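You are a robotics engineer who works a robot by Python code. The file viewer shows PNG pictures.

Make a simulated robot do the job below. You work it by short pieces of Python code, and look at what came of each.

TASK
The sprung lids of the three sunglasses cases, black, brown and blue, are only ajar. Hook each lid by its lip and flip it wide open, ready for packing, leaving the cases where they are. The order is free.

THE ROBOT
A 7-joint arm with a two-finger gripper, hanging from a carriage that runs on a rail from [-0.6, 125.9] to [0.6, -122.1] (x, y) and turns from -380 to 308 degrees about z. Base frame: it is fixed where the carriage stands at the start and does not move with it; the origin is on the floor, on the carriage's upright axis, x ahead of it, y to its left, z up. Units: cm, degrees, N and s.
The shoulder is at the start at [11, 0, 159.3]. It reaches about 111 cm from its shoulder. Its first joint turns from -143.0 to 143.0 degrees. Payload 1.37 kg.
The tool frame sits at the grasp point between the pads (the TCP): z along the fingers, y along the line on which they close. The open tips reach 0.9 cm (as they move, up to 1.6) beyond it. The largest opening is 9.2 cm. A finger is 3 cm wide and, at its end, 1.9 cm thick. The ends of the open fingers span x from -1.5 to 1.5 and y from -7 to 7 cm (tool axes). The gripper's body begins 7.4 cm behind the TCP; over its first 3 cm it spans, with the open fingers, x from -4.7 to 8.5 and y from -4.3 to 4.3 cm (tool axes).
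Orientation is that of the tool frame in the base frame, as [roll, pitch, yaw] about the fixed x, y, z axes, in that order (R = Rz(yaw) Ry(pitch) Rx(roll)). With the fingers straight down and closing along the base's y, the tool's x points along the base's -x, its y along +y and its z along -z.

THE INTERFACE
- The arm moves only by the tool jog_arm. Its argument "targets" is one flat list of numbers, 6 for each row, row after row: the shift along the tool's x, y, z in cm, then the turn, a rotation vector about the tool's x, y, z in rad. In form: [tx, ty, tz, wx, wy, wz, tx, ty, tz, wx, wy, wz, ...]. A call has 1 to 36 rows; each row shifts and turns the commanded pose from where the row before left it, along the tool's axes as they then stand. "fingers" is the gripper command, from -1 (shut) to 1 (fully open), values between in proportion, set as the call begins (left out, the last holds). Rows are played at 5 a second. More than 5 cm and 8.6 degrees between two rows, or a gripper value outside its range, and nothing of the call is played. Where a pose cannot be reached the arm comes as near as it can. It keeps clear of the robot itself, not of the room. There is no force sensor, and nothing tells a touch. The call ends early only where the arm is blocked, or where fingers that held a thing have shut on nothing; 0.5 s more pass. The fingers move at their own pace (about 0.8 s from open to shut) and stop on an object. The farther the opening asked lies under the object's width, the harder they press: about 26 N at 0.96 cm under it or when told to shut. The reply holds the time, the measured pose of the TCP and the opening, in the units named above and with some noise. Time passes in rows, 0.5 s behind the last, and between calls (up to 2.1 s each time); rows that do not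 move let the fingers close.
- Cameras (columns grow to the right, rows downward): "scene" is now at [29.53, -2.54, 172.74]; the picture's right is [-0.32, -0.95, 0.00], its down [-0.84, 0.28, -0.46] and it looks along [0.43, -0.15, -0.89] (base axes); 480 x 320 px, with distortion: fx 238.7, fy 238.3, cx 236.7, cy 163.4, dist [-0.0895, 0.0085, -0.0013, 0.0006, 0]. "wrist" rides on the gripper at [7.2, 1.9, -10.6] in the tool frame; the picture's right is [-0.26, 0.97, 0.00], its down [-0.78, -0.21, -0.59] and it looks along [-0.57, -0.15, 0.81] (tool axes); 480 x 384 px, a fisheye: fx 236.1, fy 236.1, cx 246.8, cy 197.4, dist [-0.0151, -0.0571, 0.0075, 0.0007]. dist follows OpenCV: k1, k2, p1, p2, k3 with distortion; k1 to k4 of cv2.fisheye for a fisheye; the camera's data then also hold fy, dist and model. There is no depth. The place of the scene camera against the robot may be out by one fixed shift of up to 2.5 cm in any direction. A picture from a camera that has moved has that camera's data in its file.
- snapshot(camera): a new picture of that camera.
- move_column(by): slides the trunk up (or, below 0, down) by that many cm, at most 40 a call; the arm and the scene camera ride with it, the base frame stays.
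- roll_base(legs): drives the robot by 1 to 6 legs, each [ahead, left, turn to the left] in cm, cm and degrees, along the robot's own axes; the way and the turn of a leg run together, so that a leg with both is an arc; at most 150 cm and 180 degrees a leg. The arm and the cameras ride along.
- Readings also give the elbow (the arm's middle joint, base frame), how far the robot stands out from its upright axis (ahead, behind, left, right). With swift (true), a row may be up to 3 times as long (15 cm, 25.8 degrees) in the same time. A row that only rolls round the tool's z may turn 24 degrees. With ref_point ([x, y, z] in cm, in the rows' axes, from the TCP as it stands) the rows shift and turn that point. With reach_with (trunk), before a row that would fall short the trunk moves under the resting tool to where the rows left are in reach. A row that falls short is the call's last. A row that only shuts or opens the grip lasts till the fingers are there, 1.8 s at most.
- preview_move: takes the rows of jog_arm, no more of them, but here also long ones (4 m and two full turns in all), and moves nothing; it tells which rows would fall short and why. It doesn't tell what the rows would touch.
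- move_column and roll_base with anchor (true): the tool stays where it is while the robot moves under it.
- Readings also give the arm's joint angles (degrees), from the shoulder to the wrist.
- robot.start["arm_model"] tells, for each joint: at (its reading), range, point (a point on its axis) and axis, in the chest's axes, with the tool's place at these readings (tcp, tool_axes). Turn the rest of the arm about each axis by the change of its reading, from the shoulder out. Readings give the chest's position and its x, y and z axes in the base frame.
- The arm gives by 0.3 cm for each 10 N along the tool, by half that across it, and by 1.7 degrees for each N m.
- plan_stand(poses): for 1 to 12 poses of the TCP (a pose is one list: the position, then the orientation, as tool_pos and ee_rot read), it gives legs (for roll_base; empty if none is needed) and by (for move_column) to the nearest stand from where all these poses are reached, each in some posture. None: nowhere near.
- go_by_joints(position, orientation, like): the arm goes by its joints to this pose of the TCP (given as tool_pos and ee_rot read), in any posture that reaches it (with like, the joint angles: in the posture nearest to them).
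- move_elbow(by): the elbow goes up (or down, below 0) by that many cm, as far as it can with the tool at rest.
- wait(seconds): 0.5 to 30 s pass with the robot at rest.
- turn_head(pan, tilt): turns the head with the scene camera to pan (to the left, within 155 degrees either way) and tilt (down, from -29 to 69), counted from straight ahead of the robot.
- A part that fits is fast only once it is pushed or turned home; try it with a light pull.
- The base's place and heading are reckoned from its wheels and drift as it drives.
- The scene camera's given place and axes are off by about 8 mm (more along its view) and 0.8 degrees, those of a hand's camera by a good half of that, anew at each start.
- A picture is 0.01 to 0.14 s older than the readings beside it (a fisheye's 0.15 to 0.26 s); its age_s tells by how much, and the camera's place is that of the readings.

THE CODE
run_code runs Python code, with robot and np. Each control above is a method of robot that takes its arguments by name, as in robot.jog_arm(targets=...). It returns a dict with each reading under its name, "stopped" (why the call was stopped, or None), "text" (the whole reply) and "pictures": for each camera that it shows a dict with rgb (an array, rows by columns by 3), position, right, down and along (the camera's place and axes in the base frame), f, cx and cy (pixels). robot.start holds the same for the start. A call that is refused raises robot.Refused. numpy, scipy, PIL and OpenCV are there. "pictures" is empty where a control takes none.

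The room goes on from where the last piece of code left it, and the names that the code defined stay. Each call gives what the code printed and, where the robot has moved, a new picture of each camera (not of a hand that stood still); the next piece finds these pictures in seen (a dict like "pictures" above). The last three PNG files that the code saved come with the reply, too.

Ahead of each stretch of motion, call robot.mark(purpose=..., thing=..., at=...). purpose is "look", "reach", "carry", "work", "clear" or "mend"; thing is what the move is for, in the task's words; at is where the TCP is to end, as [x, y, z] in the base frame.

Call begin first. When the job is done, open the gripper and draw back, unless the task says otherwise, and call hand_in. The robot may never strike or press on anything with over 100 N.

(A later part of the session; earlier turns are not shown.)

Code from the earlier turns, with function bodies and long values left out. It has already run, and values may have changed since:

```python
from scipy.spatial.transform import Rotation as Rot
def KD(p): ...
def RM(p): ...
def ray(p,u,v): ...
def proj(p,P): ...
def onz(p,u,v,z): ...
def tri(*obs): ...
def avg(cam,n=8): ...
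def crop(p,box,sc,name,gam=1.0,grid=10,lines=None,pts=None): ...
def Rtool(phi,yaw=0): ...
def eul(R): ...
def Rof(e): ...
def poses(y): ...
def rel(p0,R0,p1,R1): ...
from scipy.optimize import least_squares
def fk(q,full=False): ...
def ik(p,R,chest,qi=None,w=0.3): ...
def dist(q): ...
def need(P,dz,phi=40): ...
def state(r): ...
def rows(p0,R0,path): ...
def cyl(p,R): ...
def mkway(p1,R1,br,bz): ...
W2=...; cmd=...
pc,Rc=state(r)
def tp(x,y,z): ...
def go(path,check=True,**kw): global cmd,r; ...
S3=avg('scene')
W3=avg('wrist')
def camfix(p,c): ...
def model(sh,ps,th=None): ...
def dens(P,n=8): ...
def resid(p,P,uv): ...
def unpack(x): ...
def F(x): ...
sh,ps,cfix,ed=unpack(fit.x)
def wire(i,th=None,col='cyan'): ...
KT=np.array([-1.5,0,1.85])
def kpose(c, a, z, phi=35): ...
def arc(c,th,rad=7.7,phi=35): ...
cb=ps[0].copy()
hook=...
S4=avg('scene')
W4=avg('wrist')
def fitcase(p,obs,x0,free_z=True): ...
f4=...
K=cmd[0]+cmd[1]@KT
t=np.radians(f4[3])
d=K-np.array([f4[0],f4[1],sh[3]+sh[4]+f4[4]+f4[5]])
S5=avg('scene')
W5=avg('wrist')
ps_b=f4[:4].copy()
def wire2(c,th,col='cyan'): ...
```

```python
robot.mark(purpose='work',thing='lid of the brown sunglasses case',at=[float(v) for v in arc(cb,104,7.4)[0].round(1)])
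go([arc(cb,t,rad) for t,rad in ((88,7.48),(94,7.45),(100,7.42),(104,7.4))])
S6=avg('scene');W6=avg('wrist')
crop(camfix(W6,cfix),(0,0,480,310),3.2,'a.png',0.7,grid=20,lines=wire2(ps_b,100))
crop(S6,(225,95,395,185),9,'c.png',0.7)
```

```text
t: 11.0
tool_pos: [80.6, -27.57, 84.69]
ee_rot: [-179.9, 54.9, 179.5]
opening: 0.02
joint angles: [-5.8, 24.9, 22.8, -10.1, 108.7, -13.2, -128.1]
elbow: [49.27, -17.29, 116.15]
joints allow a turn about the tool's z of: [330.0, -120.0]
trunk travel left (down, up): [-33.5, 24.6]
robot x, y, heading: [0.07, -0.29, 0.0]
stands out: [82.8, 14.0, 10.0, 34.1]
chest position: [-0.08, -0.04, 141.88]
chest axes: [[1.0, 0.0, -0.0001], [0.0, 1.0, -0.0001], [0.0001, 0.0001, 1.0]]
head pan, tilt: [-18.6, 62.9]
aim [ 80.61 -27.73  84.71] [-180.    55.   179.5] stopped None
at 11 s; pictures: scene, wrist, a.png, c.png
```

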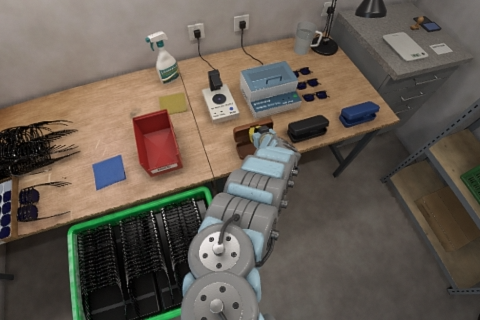

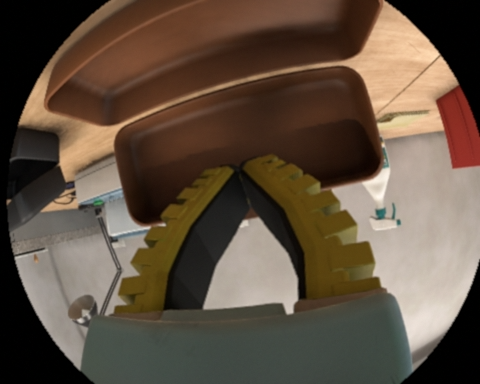

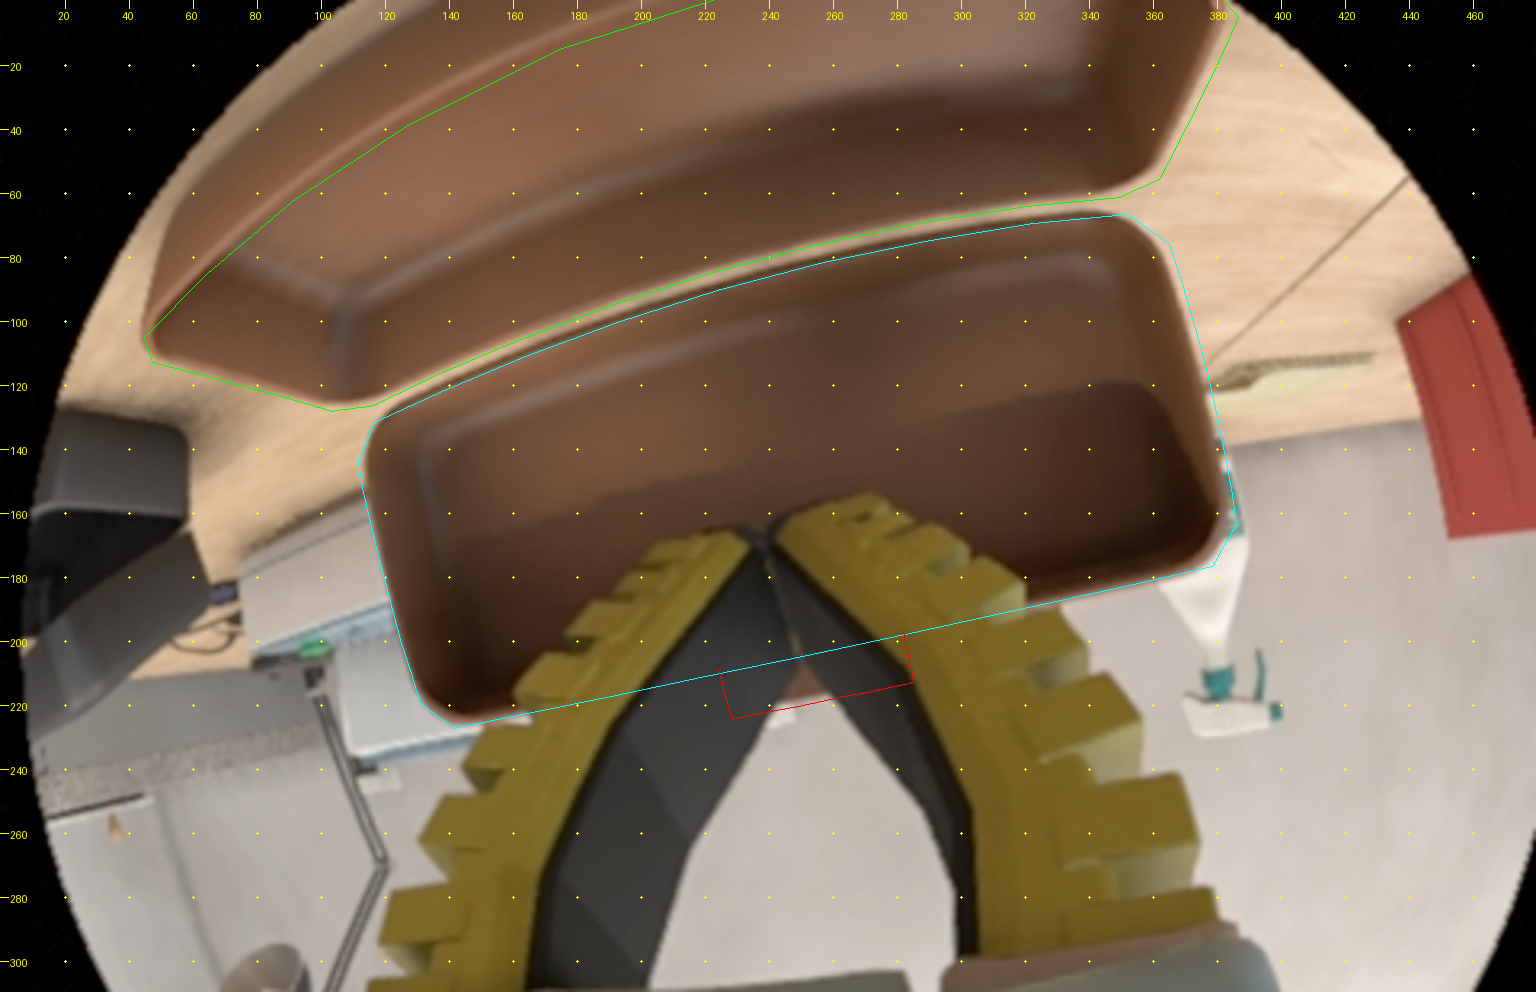

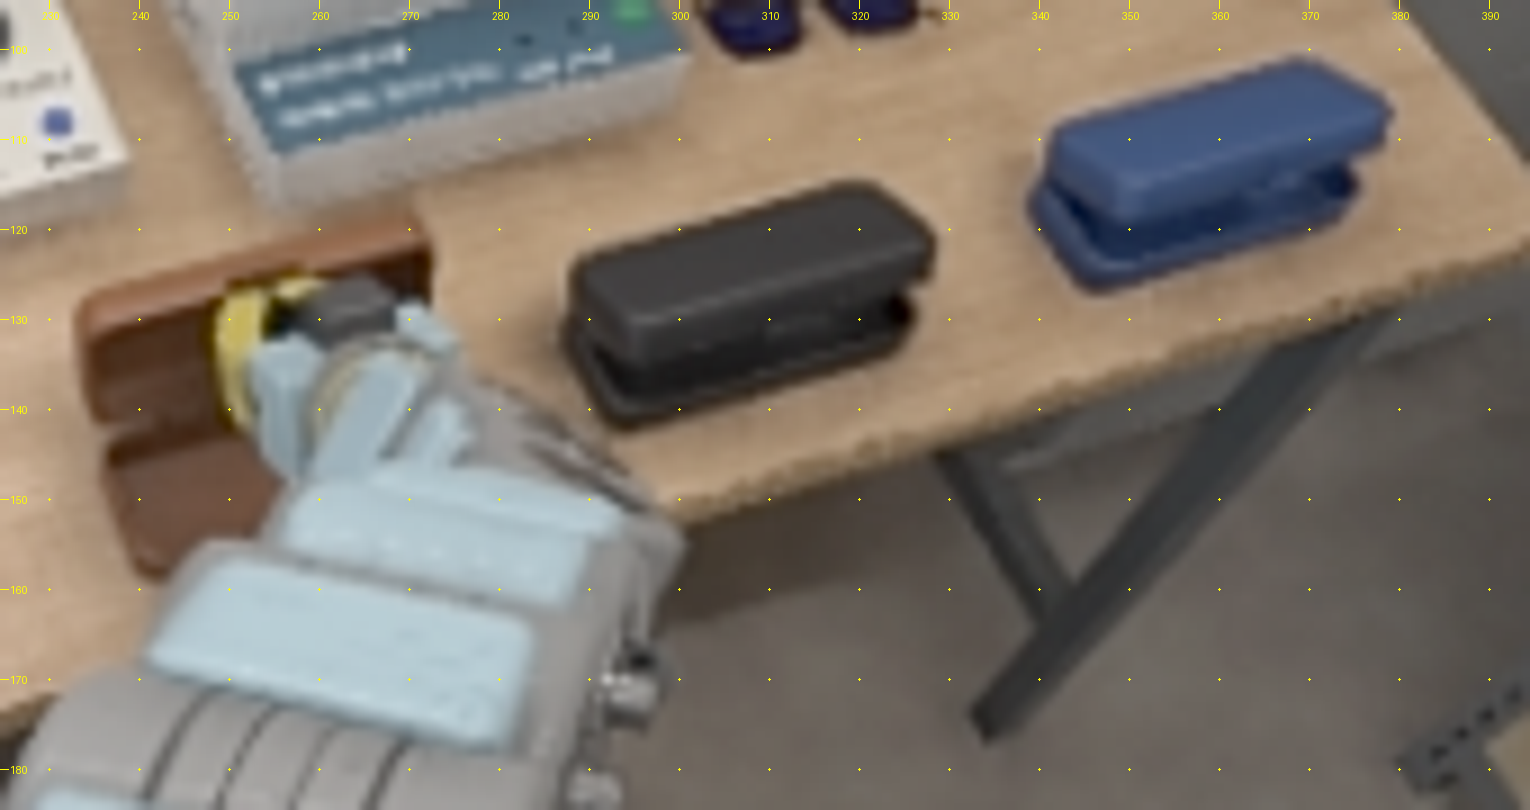

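```python
def tipin(f,p):
    # tip from the camera's own pose, so that reading noise cancels
    Rt=RM(p)@np.linalg.inv(Rc.T@RM(W2));K=p['position']+Rt@(KT-Rc.T@(W2['position']-pc))
    t=np.radians(f[3]);d=K-np.array([f[0],f[1],sh[3]+sh[4]+f[4]+f[5]])
    print('K',K.round(2),'r',round(-d[0]*np.cos(t)+d[2]*np.sin(t),2),'n',round(d[0]*np.sin(t)+d[2]*np.cos(t),2))
crop(W5,(60,0,410,240),4.4,'a.png',0.6)
crop(W6,(30,0,410,240),4.1,'b.png',0.6)
a=np.hstack([w['rgb'][185:235,220:285] for w in (W3,W4,W5,W6)]);crop({'rgb':a},(0,0,260,50),6,'c.png',0.6,grid=0)
for w in (W3,W4,W5,W6):print(w['position'],w['along'])
```

```text
[ 55.44 -24.75  81.31] [ 0.9879 -0.1549  0.0023]
[ 60.92 -25.52  83.36] [ 0.9867 -0.1626  0.0032]
[ 65.3  -25.58  85.07] [ 0.9868 -0.162   0.0024]
[ 67.76 -25.62  84.79] [ 0.9869 -0.1616  0.0006]
at 11 s; pictures: a.png, b.png, c.png
```

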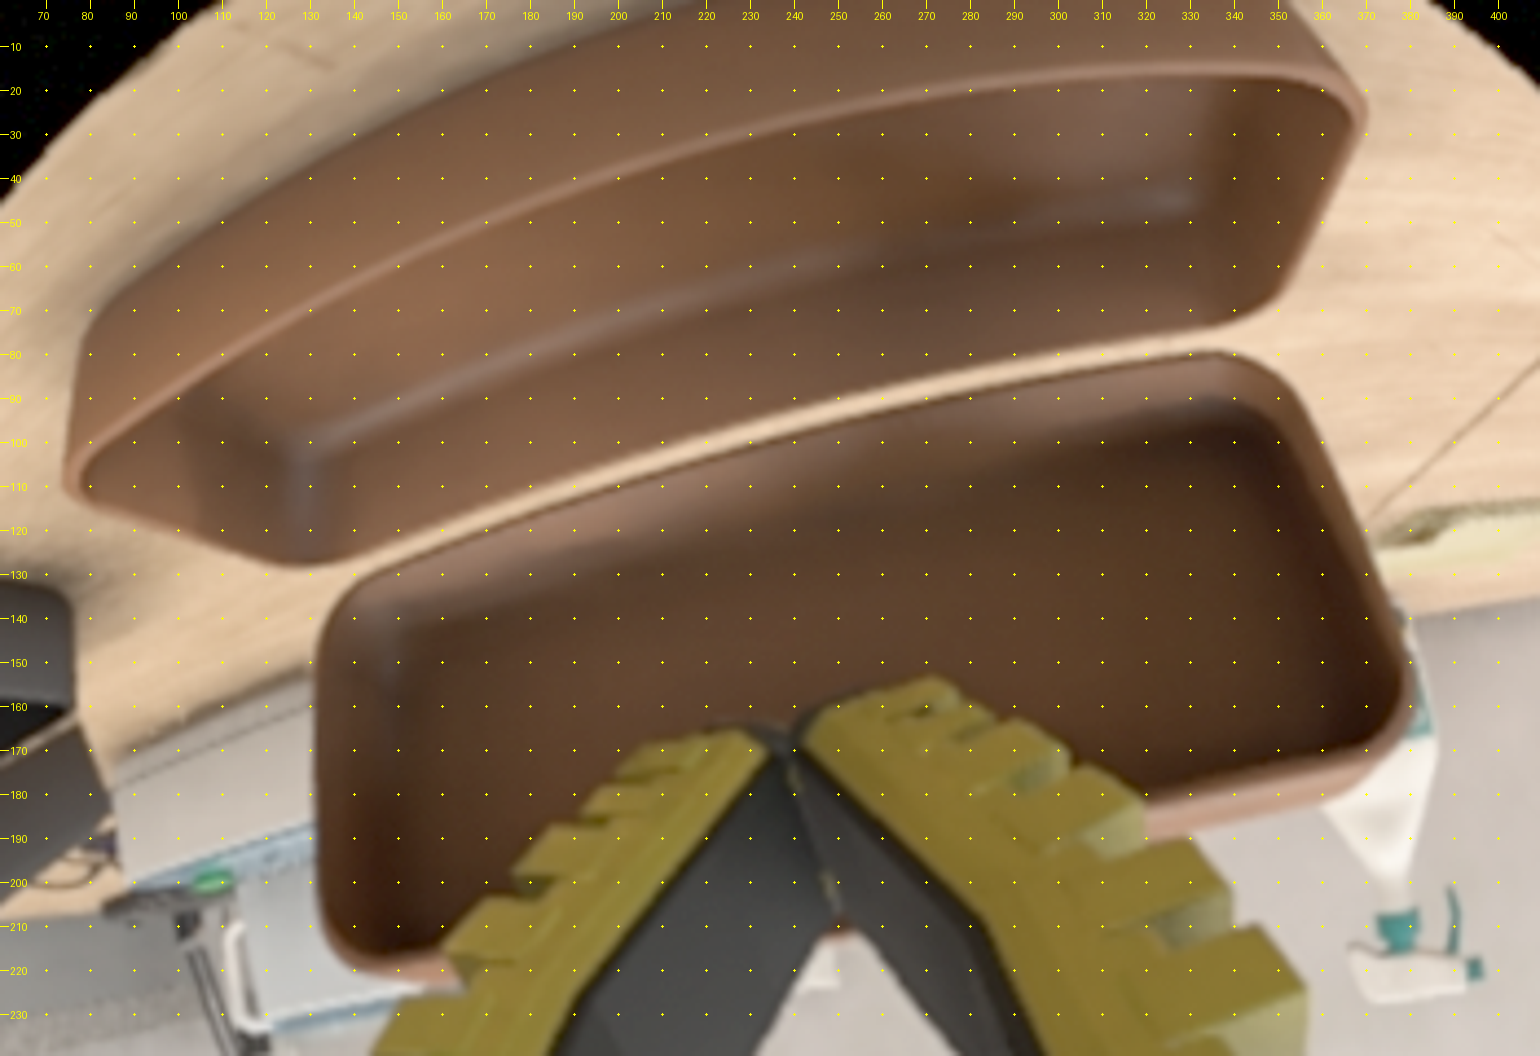

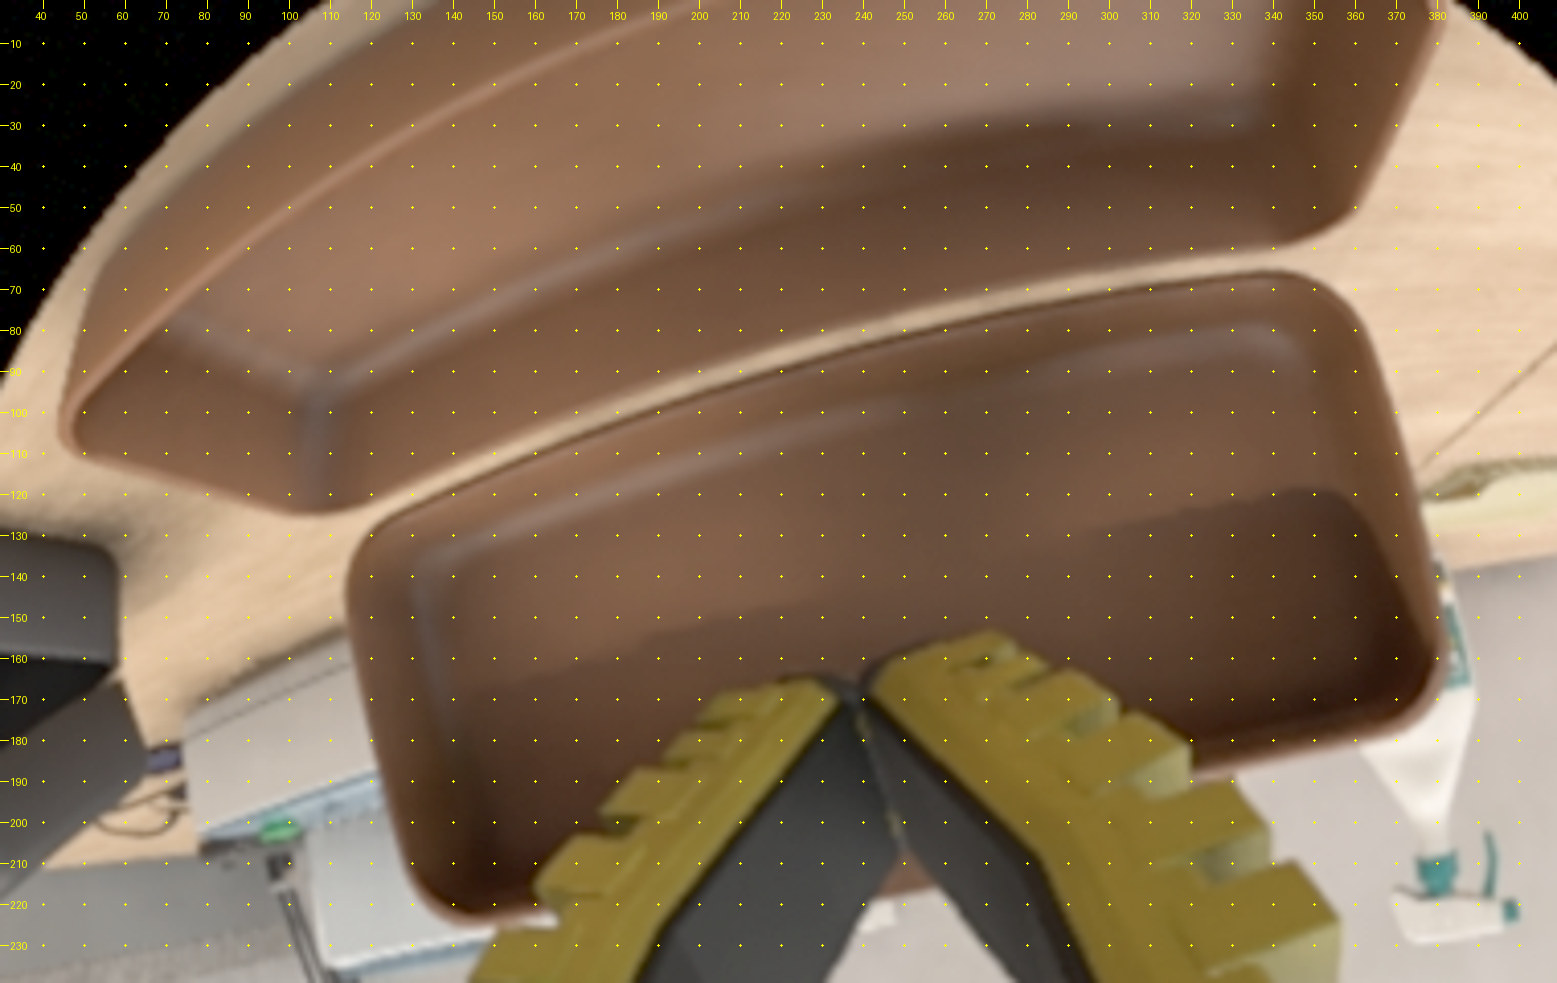

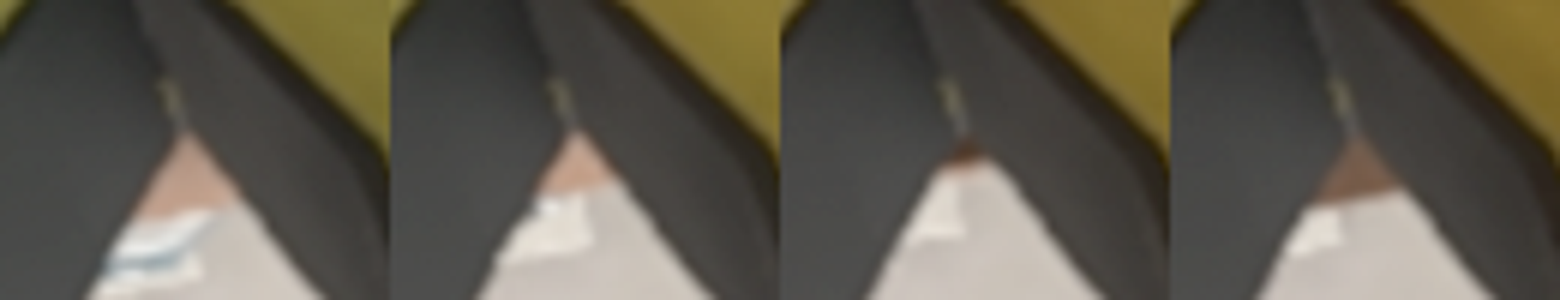

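```python
f5=fitcase(W5,[('bf',[(100,85.5),(150,55),(220,30),(300,14.5)]),('bb',[(150,122),(220,99),(300,78.5),(325,74.7)]),('bL',[(365,39),(357,57)]),('bR',[(90,117),(110,124)]),
 ('lb',[(150,126.5),(220,103),(300,83.3),(325,79.7)]),('lL',[(363,104),(376,138)]),('lR',[(130.5,160),(131,195)]),('lf',[(325,184),(360,176),(155,219)])],np.r_[ps_b[:3],80])
f6=fitcase(W6,[('bf',[(70,71),(110,39),(160,12)]),('bb',[(140,113),(220,83.3),(300,64.3),(330,61)]),('bL',[(377,18),(367,40)]),('bR',[(60,114),(85,121.3)]),
 ('lb',[(140,117.5),(220,88.3),(300,68.7),(330,65)]),('lL',[(370,98),(379,137)]),('lR',[(116,160),(124,198)]),('lf',[(325,189.5),(358,182.5),(155,224)])],np.r_[ps_b[:3],100])
tipin(f4,W4);tipin(f5,W5);tipin(f6,W6)
print(robot.preview_move(targets=rows(*cmd,[arc(cb,t,7.4) for t in (110,116,122,128,134)]))['text'])
```

```text
fit [ 81.   -27.69  -1.04  82.95  -0.11   0.08] rms 0.9
fit [ 80.72 -27.84  -1.18 104.24  -0.1    0.12] rms 1.64
K [ 76.13 -27.79  83.37] r 7.48 n 0.35
K [ 80.51 -27.84  85.06] r 7.13 n 0.39
K [ 82.97 -27.88  84.76] r 7.11 n 0.52
every row is in reach
at 11 s; pictures: scene, wrist
```

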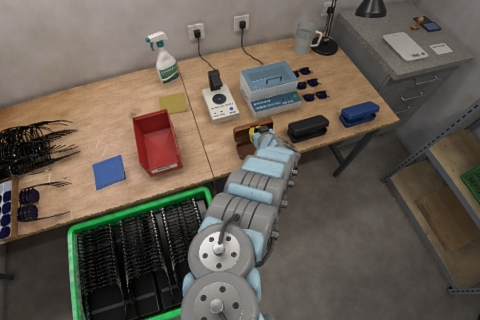

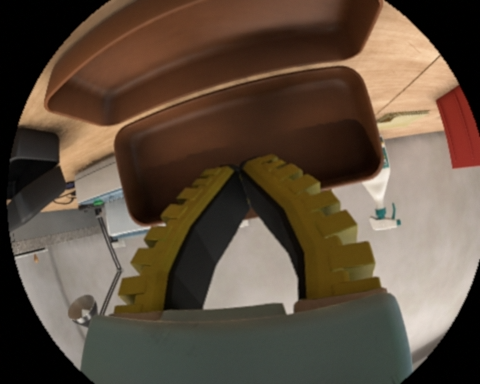

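```python
robot.mark(purpose='work',thing='lid of the brown sunglasses case',at=[float(v) for v in arc(cb,114,7.4)[0].round(1)])
go([arc(cb,t,rad) for t,rad in ((108,7.4),(112,7.4),(114,7.4))])
S7=avg('scene');W7=avg('wrist')
crop(camfix(W7,cfix),(0,0,480,310),3.2,'a.png',0.7,grid=20,lines=wire2(f6[:4],114))
crop(W7,(20,0,410,240),4,'b.png',0.6)
crop(S7,(225,95,395,185),9,'c.png',0.7)
```

```text
t: 11.9
tool_pos: [81.86, -27.7, 84.12]
ee_rot: [-179.9, 54.9, 179.5]
opening: 0.02
joint angles: [-2.6, 24.3, 20.1, -9.0, 108.3, -12.5, -125.1]
elbow: [49.54, -17.65, 115.64]
joints allow a turn about the tool's z of: [330.0, -120.0]
trunk travel left (down, up): [-33.5, 24.6]
robot x, y, heading: [0.07, -0.29, 0.0]
stands out: [83.9, 14.0, 10.0, 34.1]
chest position: [-0.08, -0.03, 141.88]
chest axes: [[1.0, 0.0, -0.0001], [0.0, 1.0, 0.0], [0.0001, 0.0, 1.0]]
head pan, tilt: [-18.6, 62.9]
aim [ 81.83 -27.74  84.29] [-180.    55.   179.5] stopped None
at 12 s; pictures: scene, wrist, a.png, b.png, c.png
```

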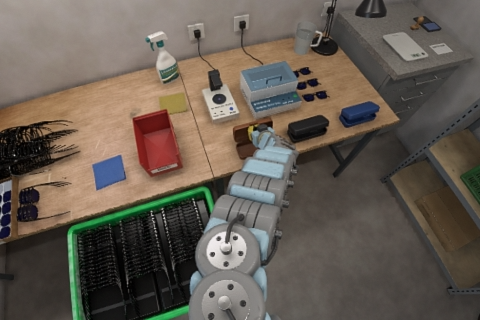

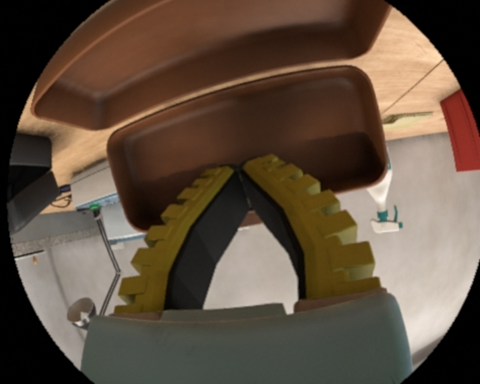

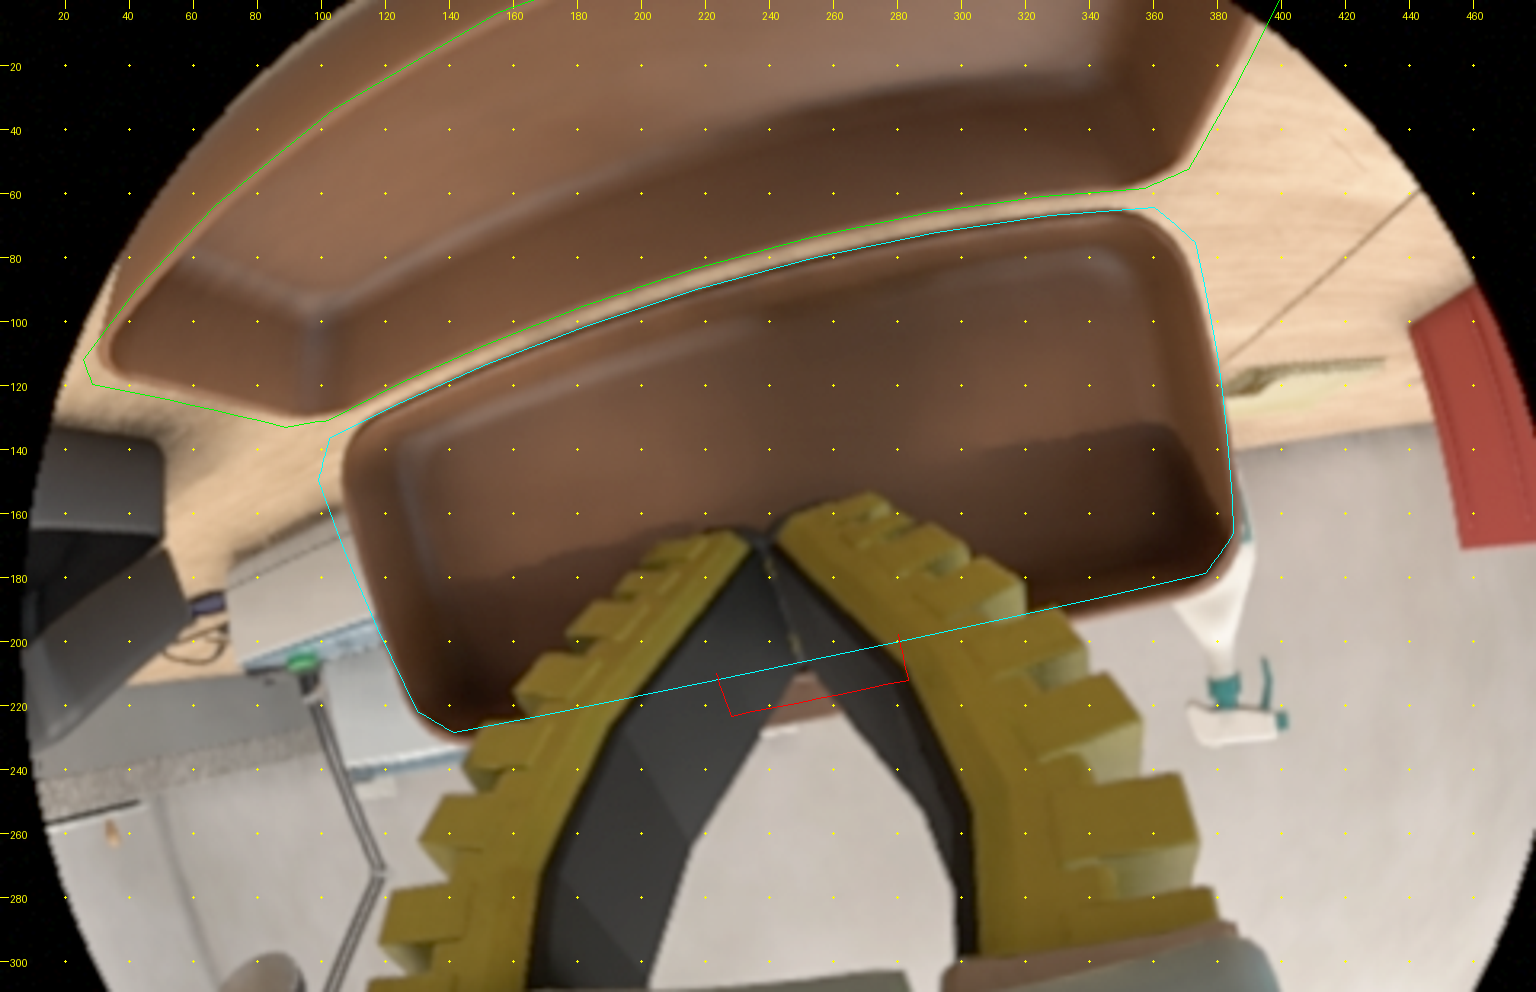

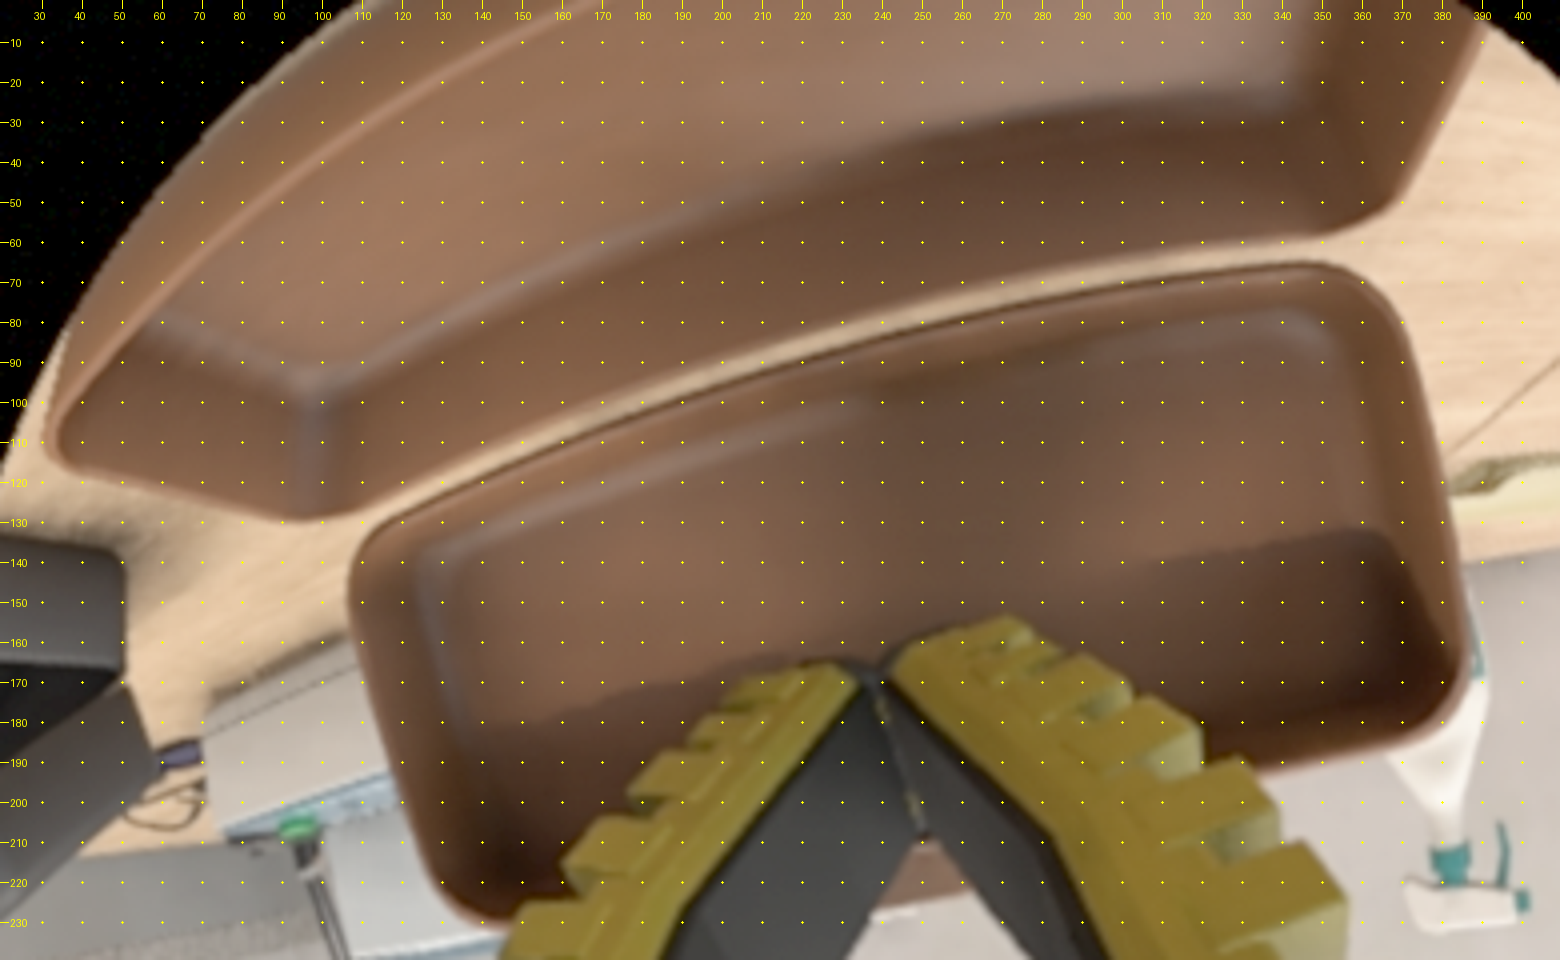

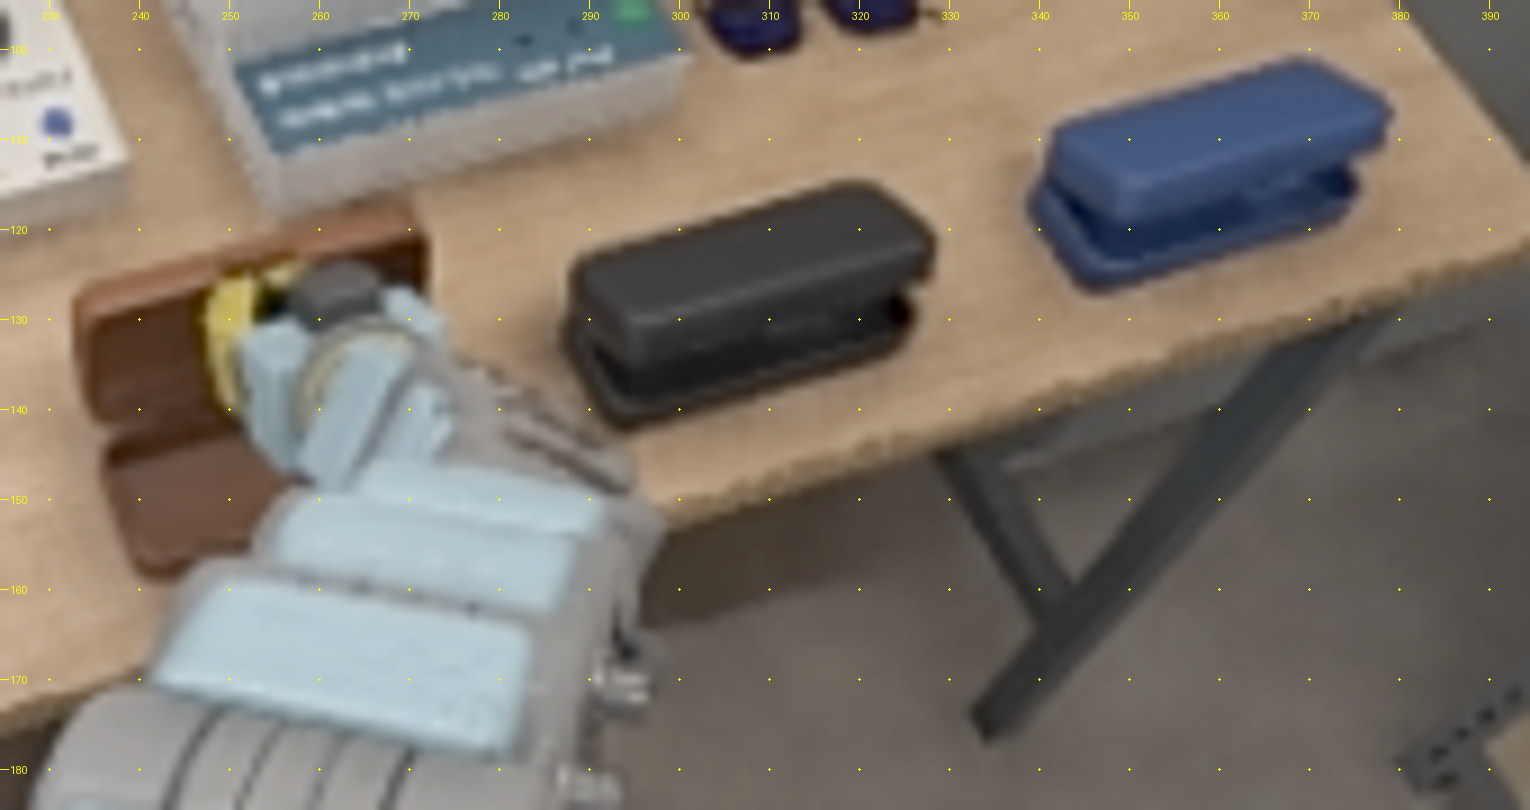

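```python
f7=fitcase(W7,[('bf',[(55,75),(85,45),(130,16)]),('bb',[(130,119),(220,82),(300,63.3),(335,59.3)]),('bL',[(386,19),(376,39)]),('bR',[(50,120),(75,126.5)]),
 ('lb',[(130,123.5),(220,87),(300,68.3),(335,65)]),('lL',[(377,100),(383.5,137)]),('lR',[(109,165),(120,203)]),('lf',[(340,192.5),(362,187.5),(147,232)])],np.r_[ps_b[:3],110])
tipin(f7,W7)
a=np.hstack([w['rgb'][110:168,226:284] for w in (S3,S5,S6,S7)]);crop({'rgb':a},(0,0,232,58),6.7,'c.png',0.7,grid=0)
d=np.clip(128+3*(S7['rgb'].astype(float)-S6['rgb']),0,255).astype(np.uint8);crop({'rgb':d},(220,105,300,170),12,'a.png')
a=np.hstack([w['rgb'][185:235,220:285] for w in (W5,W6,W7)]);crop({'rgb':a},(0,0,195,50),8,'b.png',0.6,grid=0)
```

```text
fit [ 80.81 -27.83  -1.15 107.7   -0.17   0.09] rms 1.74
K [ 84.05 -27.91  84.15] r 6.94 n 1.19
at 12 s; pictures: c.png, a.png, b.png
```

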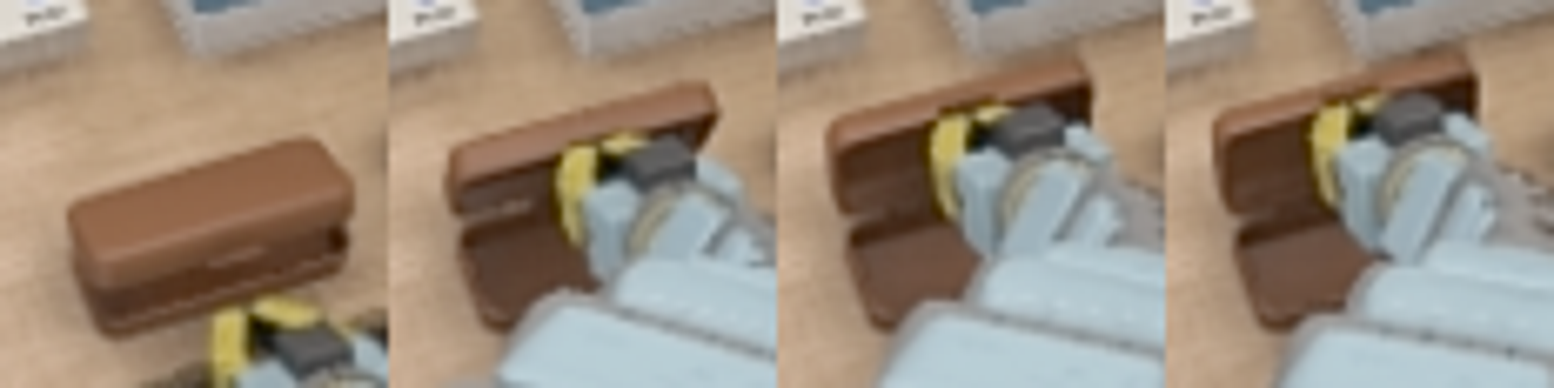

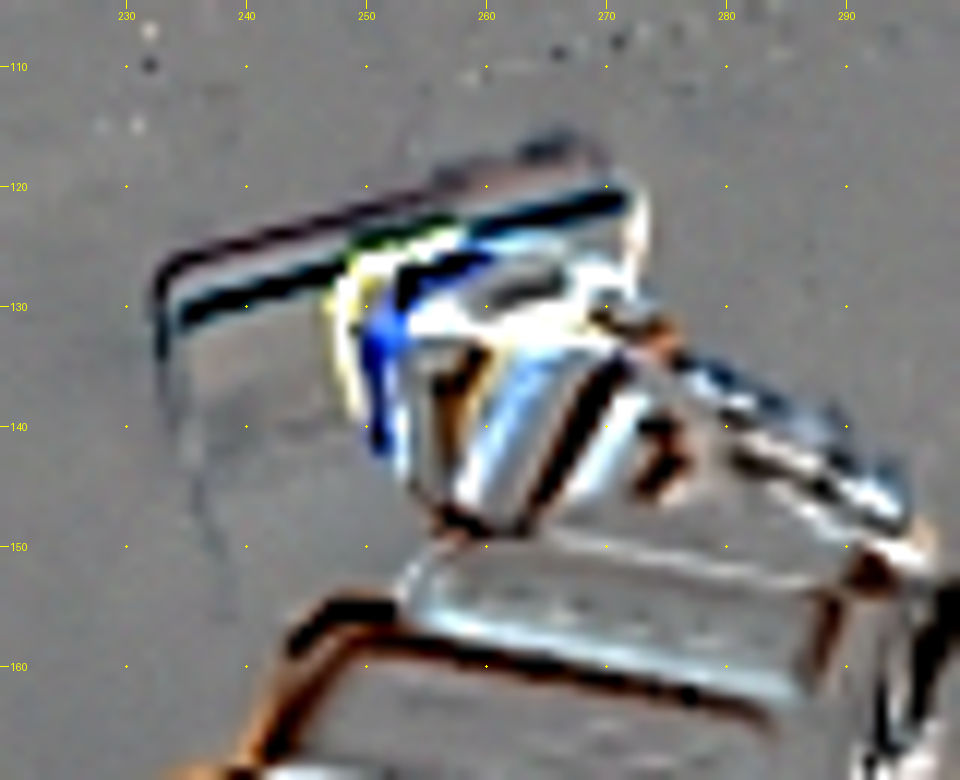

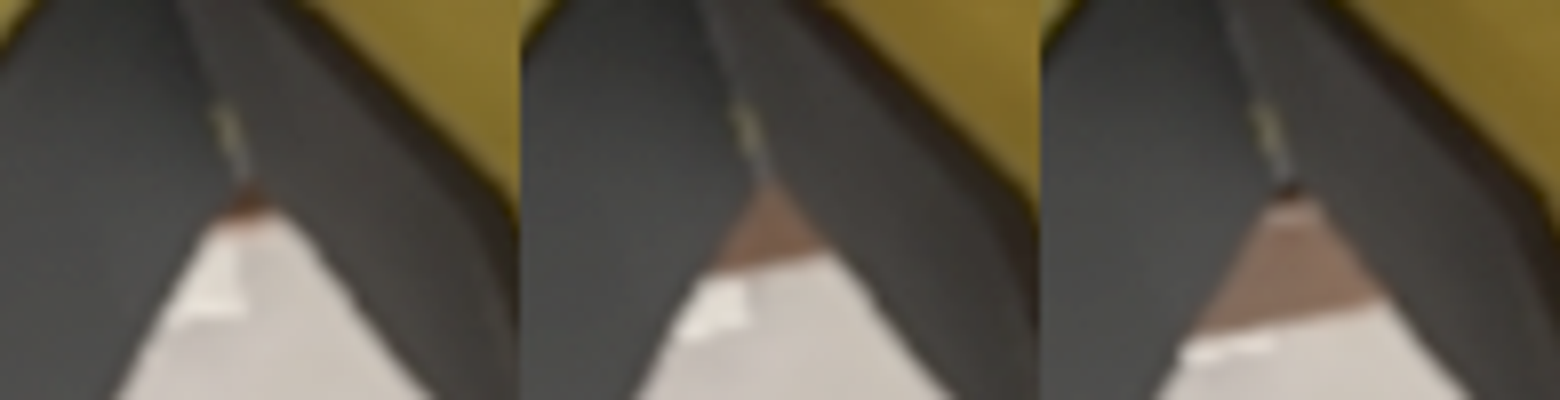

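```python
H=np.array([80.85,-27.8,77.7]);ax=Rot.from_euler('z',-0.8,degrees=True).apply([0,1,0])
def about(pose,deg,H=H,ax=ax):
    Q=Rot.from_rotvec(ax*np.radians(deg)).as_matrix();return H+Q@(pose[0]-H),Q@pose[1]
pp=[about(cmd,a) for a in (3,7,10)]
robot.mark(purpose='work',thing='lid of the brown sunglasses case',at=[float(v) for v in pp[-1][0].round(1)])
go(pp)
S8=avg('scene');W8=avg('wrist')
crop(camfix(W8,cfix),(0,0,480,310),3.2,'a.png',0.7,grid=20,lines=wire2(f7[:4],118))
crop(W8,(20,0,410,260),4,'b.png',0.6)
a=np.hstack([w['rgb'][110:168,226:284] for w in (S3,S6,S7,S8)]);crop({'rgb':a},(0,0,232,58),6.7,'c.png',0.7,grid=0)
```

```text
t: 12.8
tool_pos: [83.01, -27.55, 83.93]
ee_rot: [-179.9, 44.7, 179.8]
opening: 0.02
joint angles: [16.2, 27.2, 7.8, -10.5, 91.7, -7.8, -113.8]
elbow: [52.43, -20.48, 119.15]
joints allow a turn about the tool's z of: [290.0, -130.0]
trunk travel left (down, up): [-33.5, 24.6]
robot x, y, heading: [0.07, -0.29, 0.0]
stands out: [85.2, 14.0, 10.0, 33.7]
chest position: [-0.07, -0.05, 141.88]
chest axes: [[1.0, 0.0002, 0.0001], [-0.0002, 1.0, -0.0003], [-0.0001, 0.0003, 1.0]]
head pan, tilt: [-18.6, 62.9]
aim [ 82.96 -27.76  84.02] [179.9  45.  179.4] stopped None
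at 13 s; pictures: scene, wrist, a.png, b.png, c.png
```

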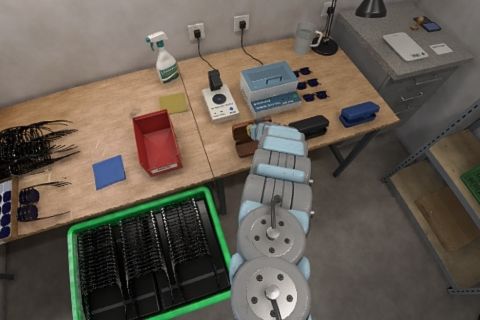

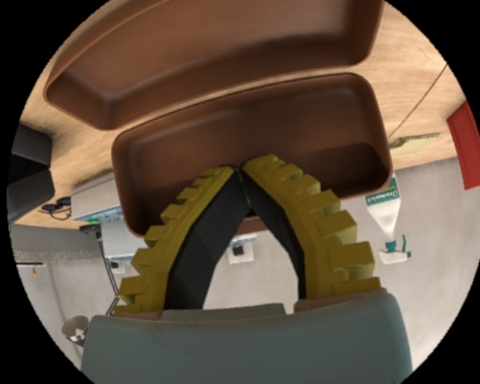

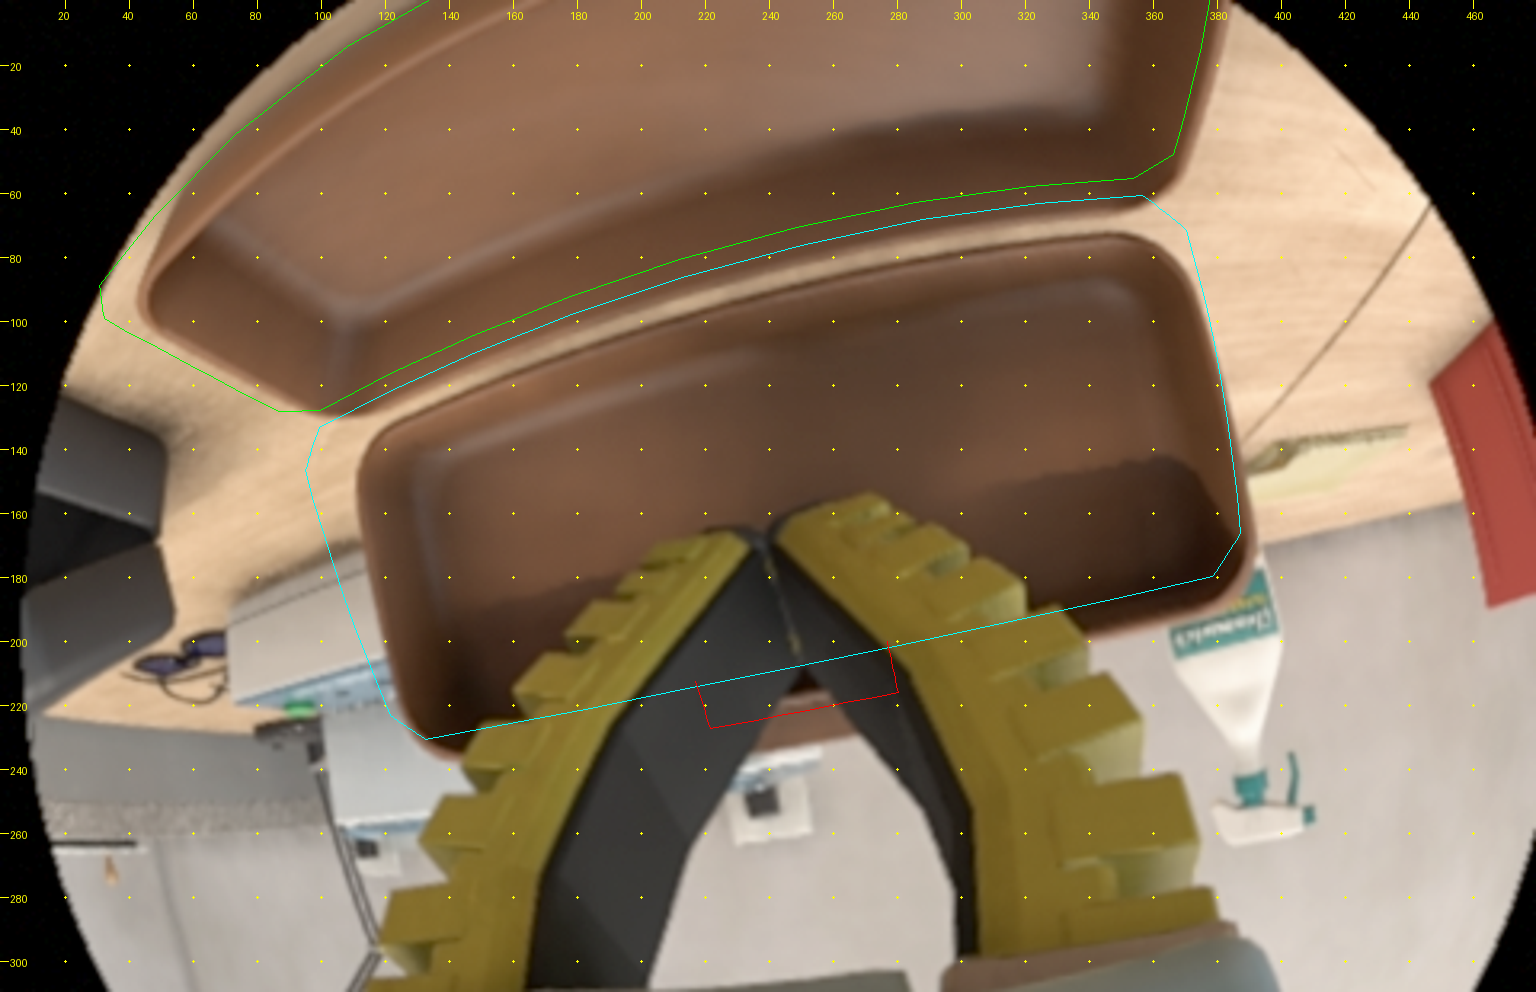

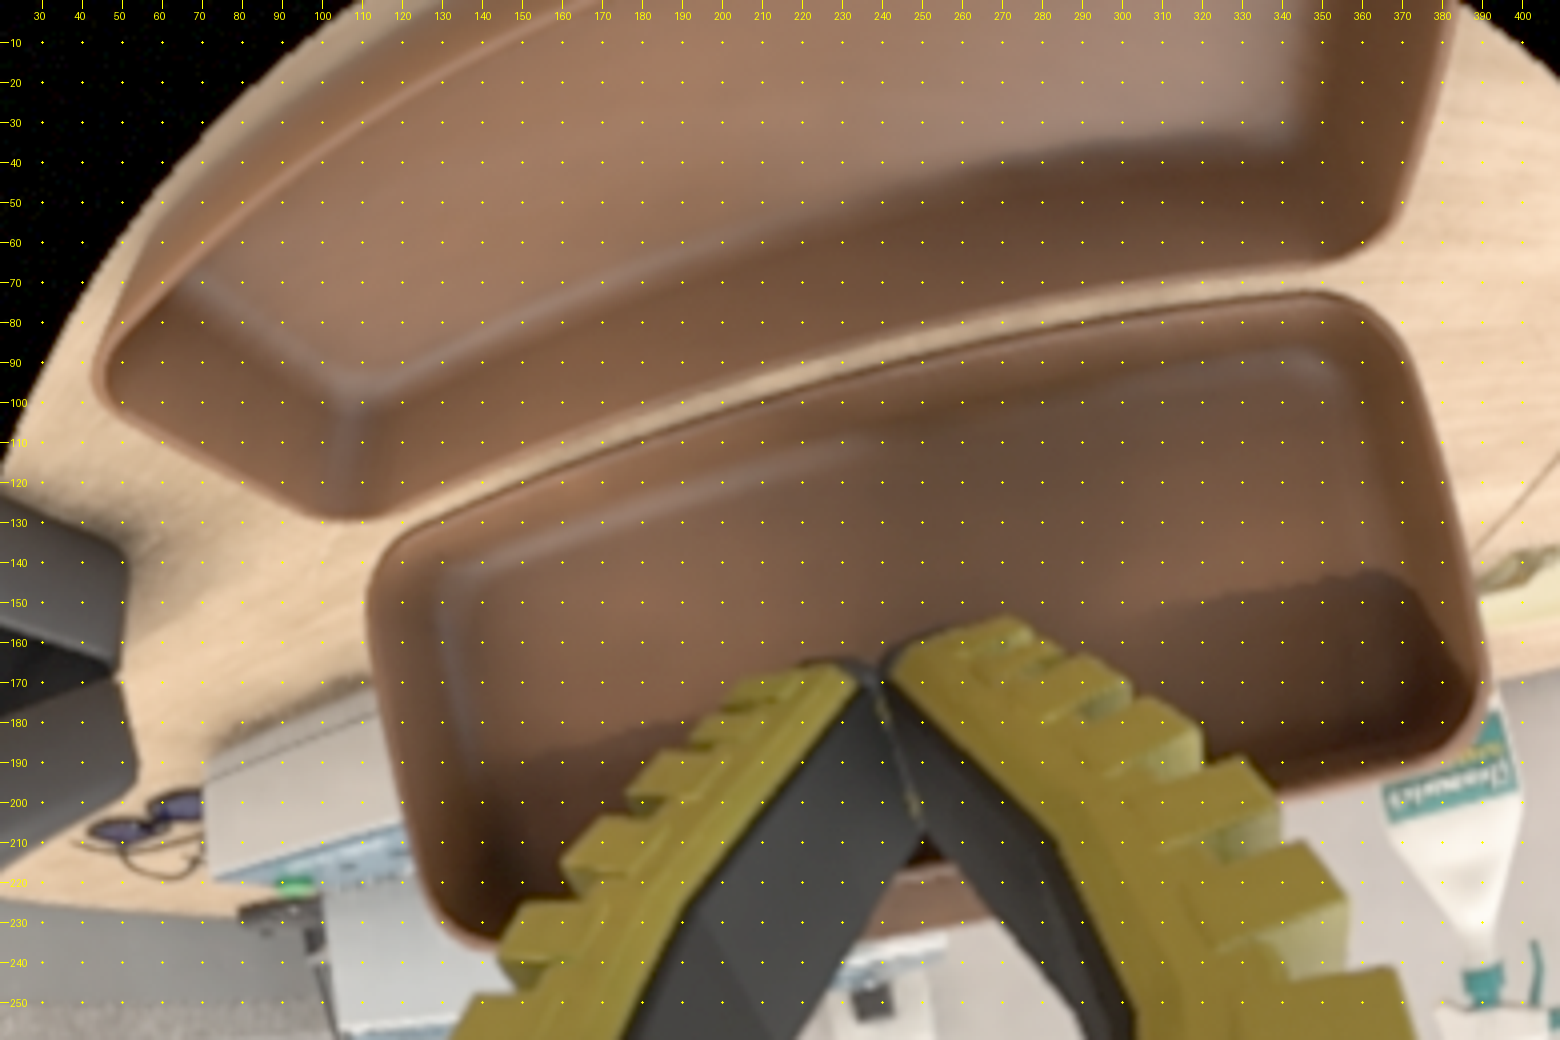

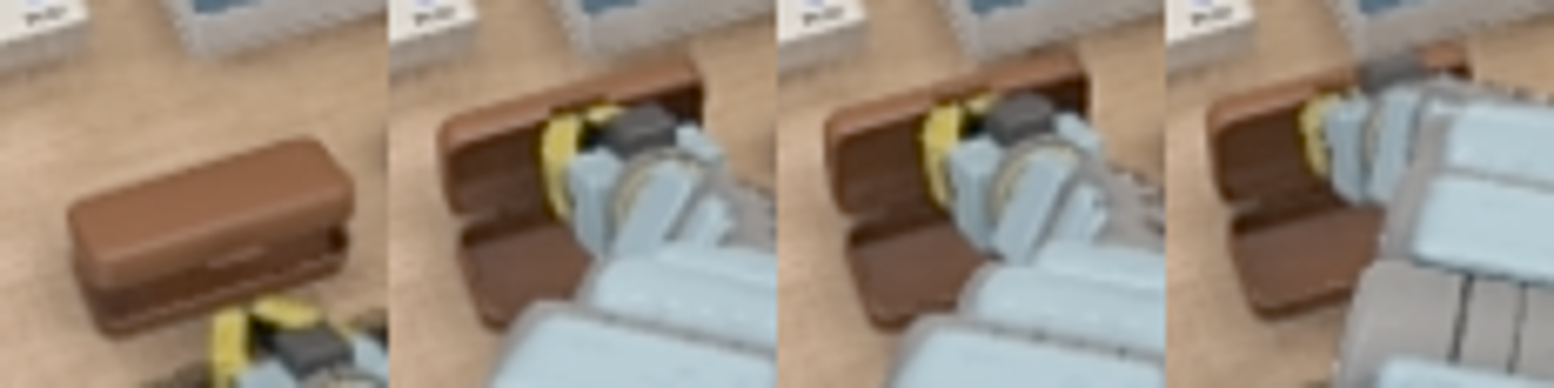

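```python
f8=fitcase(W8,[('bf',[(60,68),(100,35),(145,7)]),('bb',[(135,121.5),(220,89),(300,70.7),(335,67)]),('bL',[(380,19),(373,42)]),('bR',[(60,109.5),(85,123.5)]),
 ('lb',[(135,126),(220,94),(300,76),(335,72.3)]),('lL',[(377,106),(386,141)]),('lR',[(112.5,168),(121,207)]),('lf',[(342,199),(365,193.5),(143,237)])],np.r_[ps_b[:3],110])
tipin(f8,W8)
robot.mark(purpose='clear',thing='lid of the brown sunglasses case',at=[69,-27.7,81])
go([(np.array([x,-27.75,z]),Rtool(phi,-0.5)) for x,z,phi in ((82.4,84.0,44),(81.2,84.1,42),(79.7,84.1,40),(78.6,84.0,38.5))])
S9=avg('scene');W9=avg('wrist')
crop(camfix(W9,cfix),(0,0,480,310),3.2,'a.png',0.7,grid=20,lines=wire2(f8[:4],108))
a=np.hstack([w['rgb'][110:168,226:284] for w in (S3,S7,S8,S9)]);crop({'rgb':a},(0,0,232,58),6.7,'c.png',0.7,grid=0)
```

```text
fit [ 81.64 -27.51  -1.59 112.06   0.03   0.13] rms 1.44
K [ 85.34 -27.72  83.69] r 6.54 n 1.33
t: 14.1
tool_pos: [78.78, -27.69, 83.85]
ee_rot: [179.9, 51.5, 179.6]
opening: 0.02
joint angles: [-3.9, 26.6, 23.2, -12.1, 105.6, -12.7, -132.3]
elbow: [49.15, -18.42, 118.04]
joints allow a turn about the tool's z of: [330.0, -120.0]
trunk travel left (down, up): [-33.5, 24.6]
robot x, y, heading: [0.07, -0.29, 0.0]
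stands out: [80.8, 14.0, 10.0, 34.2]
chest position: [-0.01, -0.07, 141.69]
chest axes: [[1.0, 0.0, 0.0001], [0.0, 1.0, 0.0], [-0.0001, 0.0, 1.0]]
head pan, tilt: [-18.6, 62.9]
aim [ 78.6  -27.75  84.  ] [-180.    51.5  179.5] stopped None
at 14 s; pictures: scene, wrist, a.png, c.png
```

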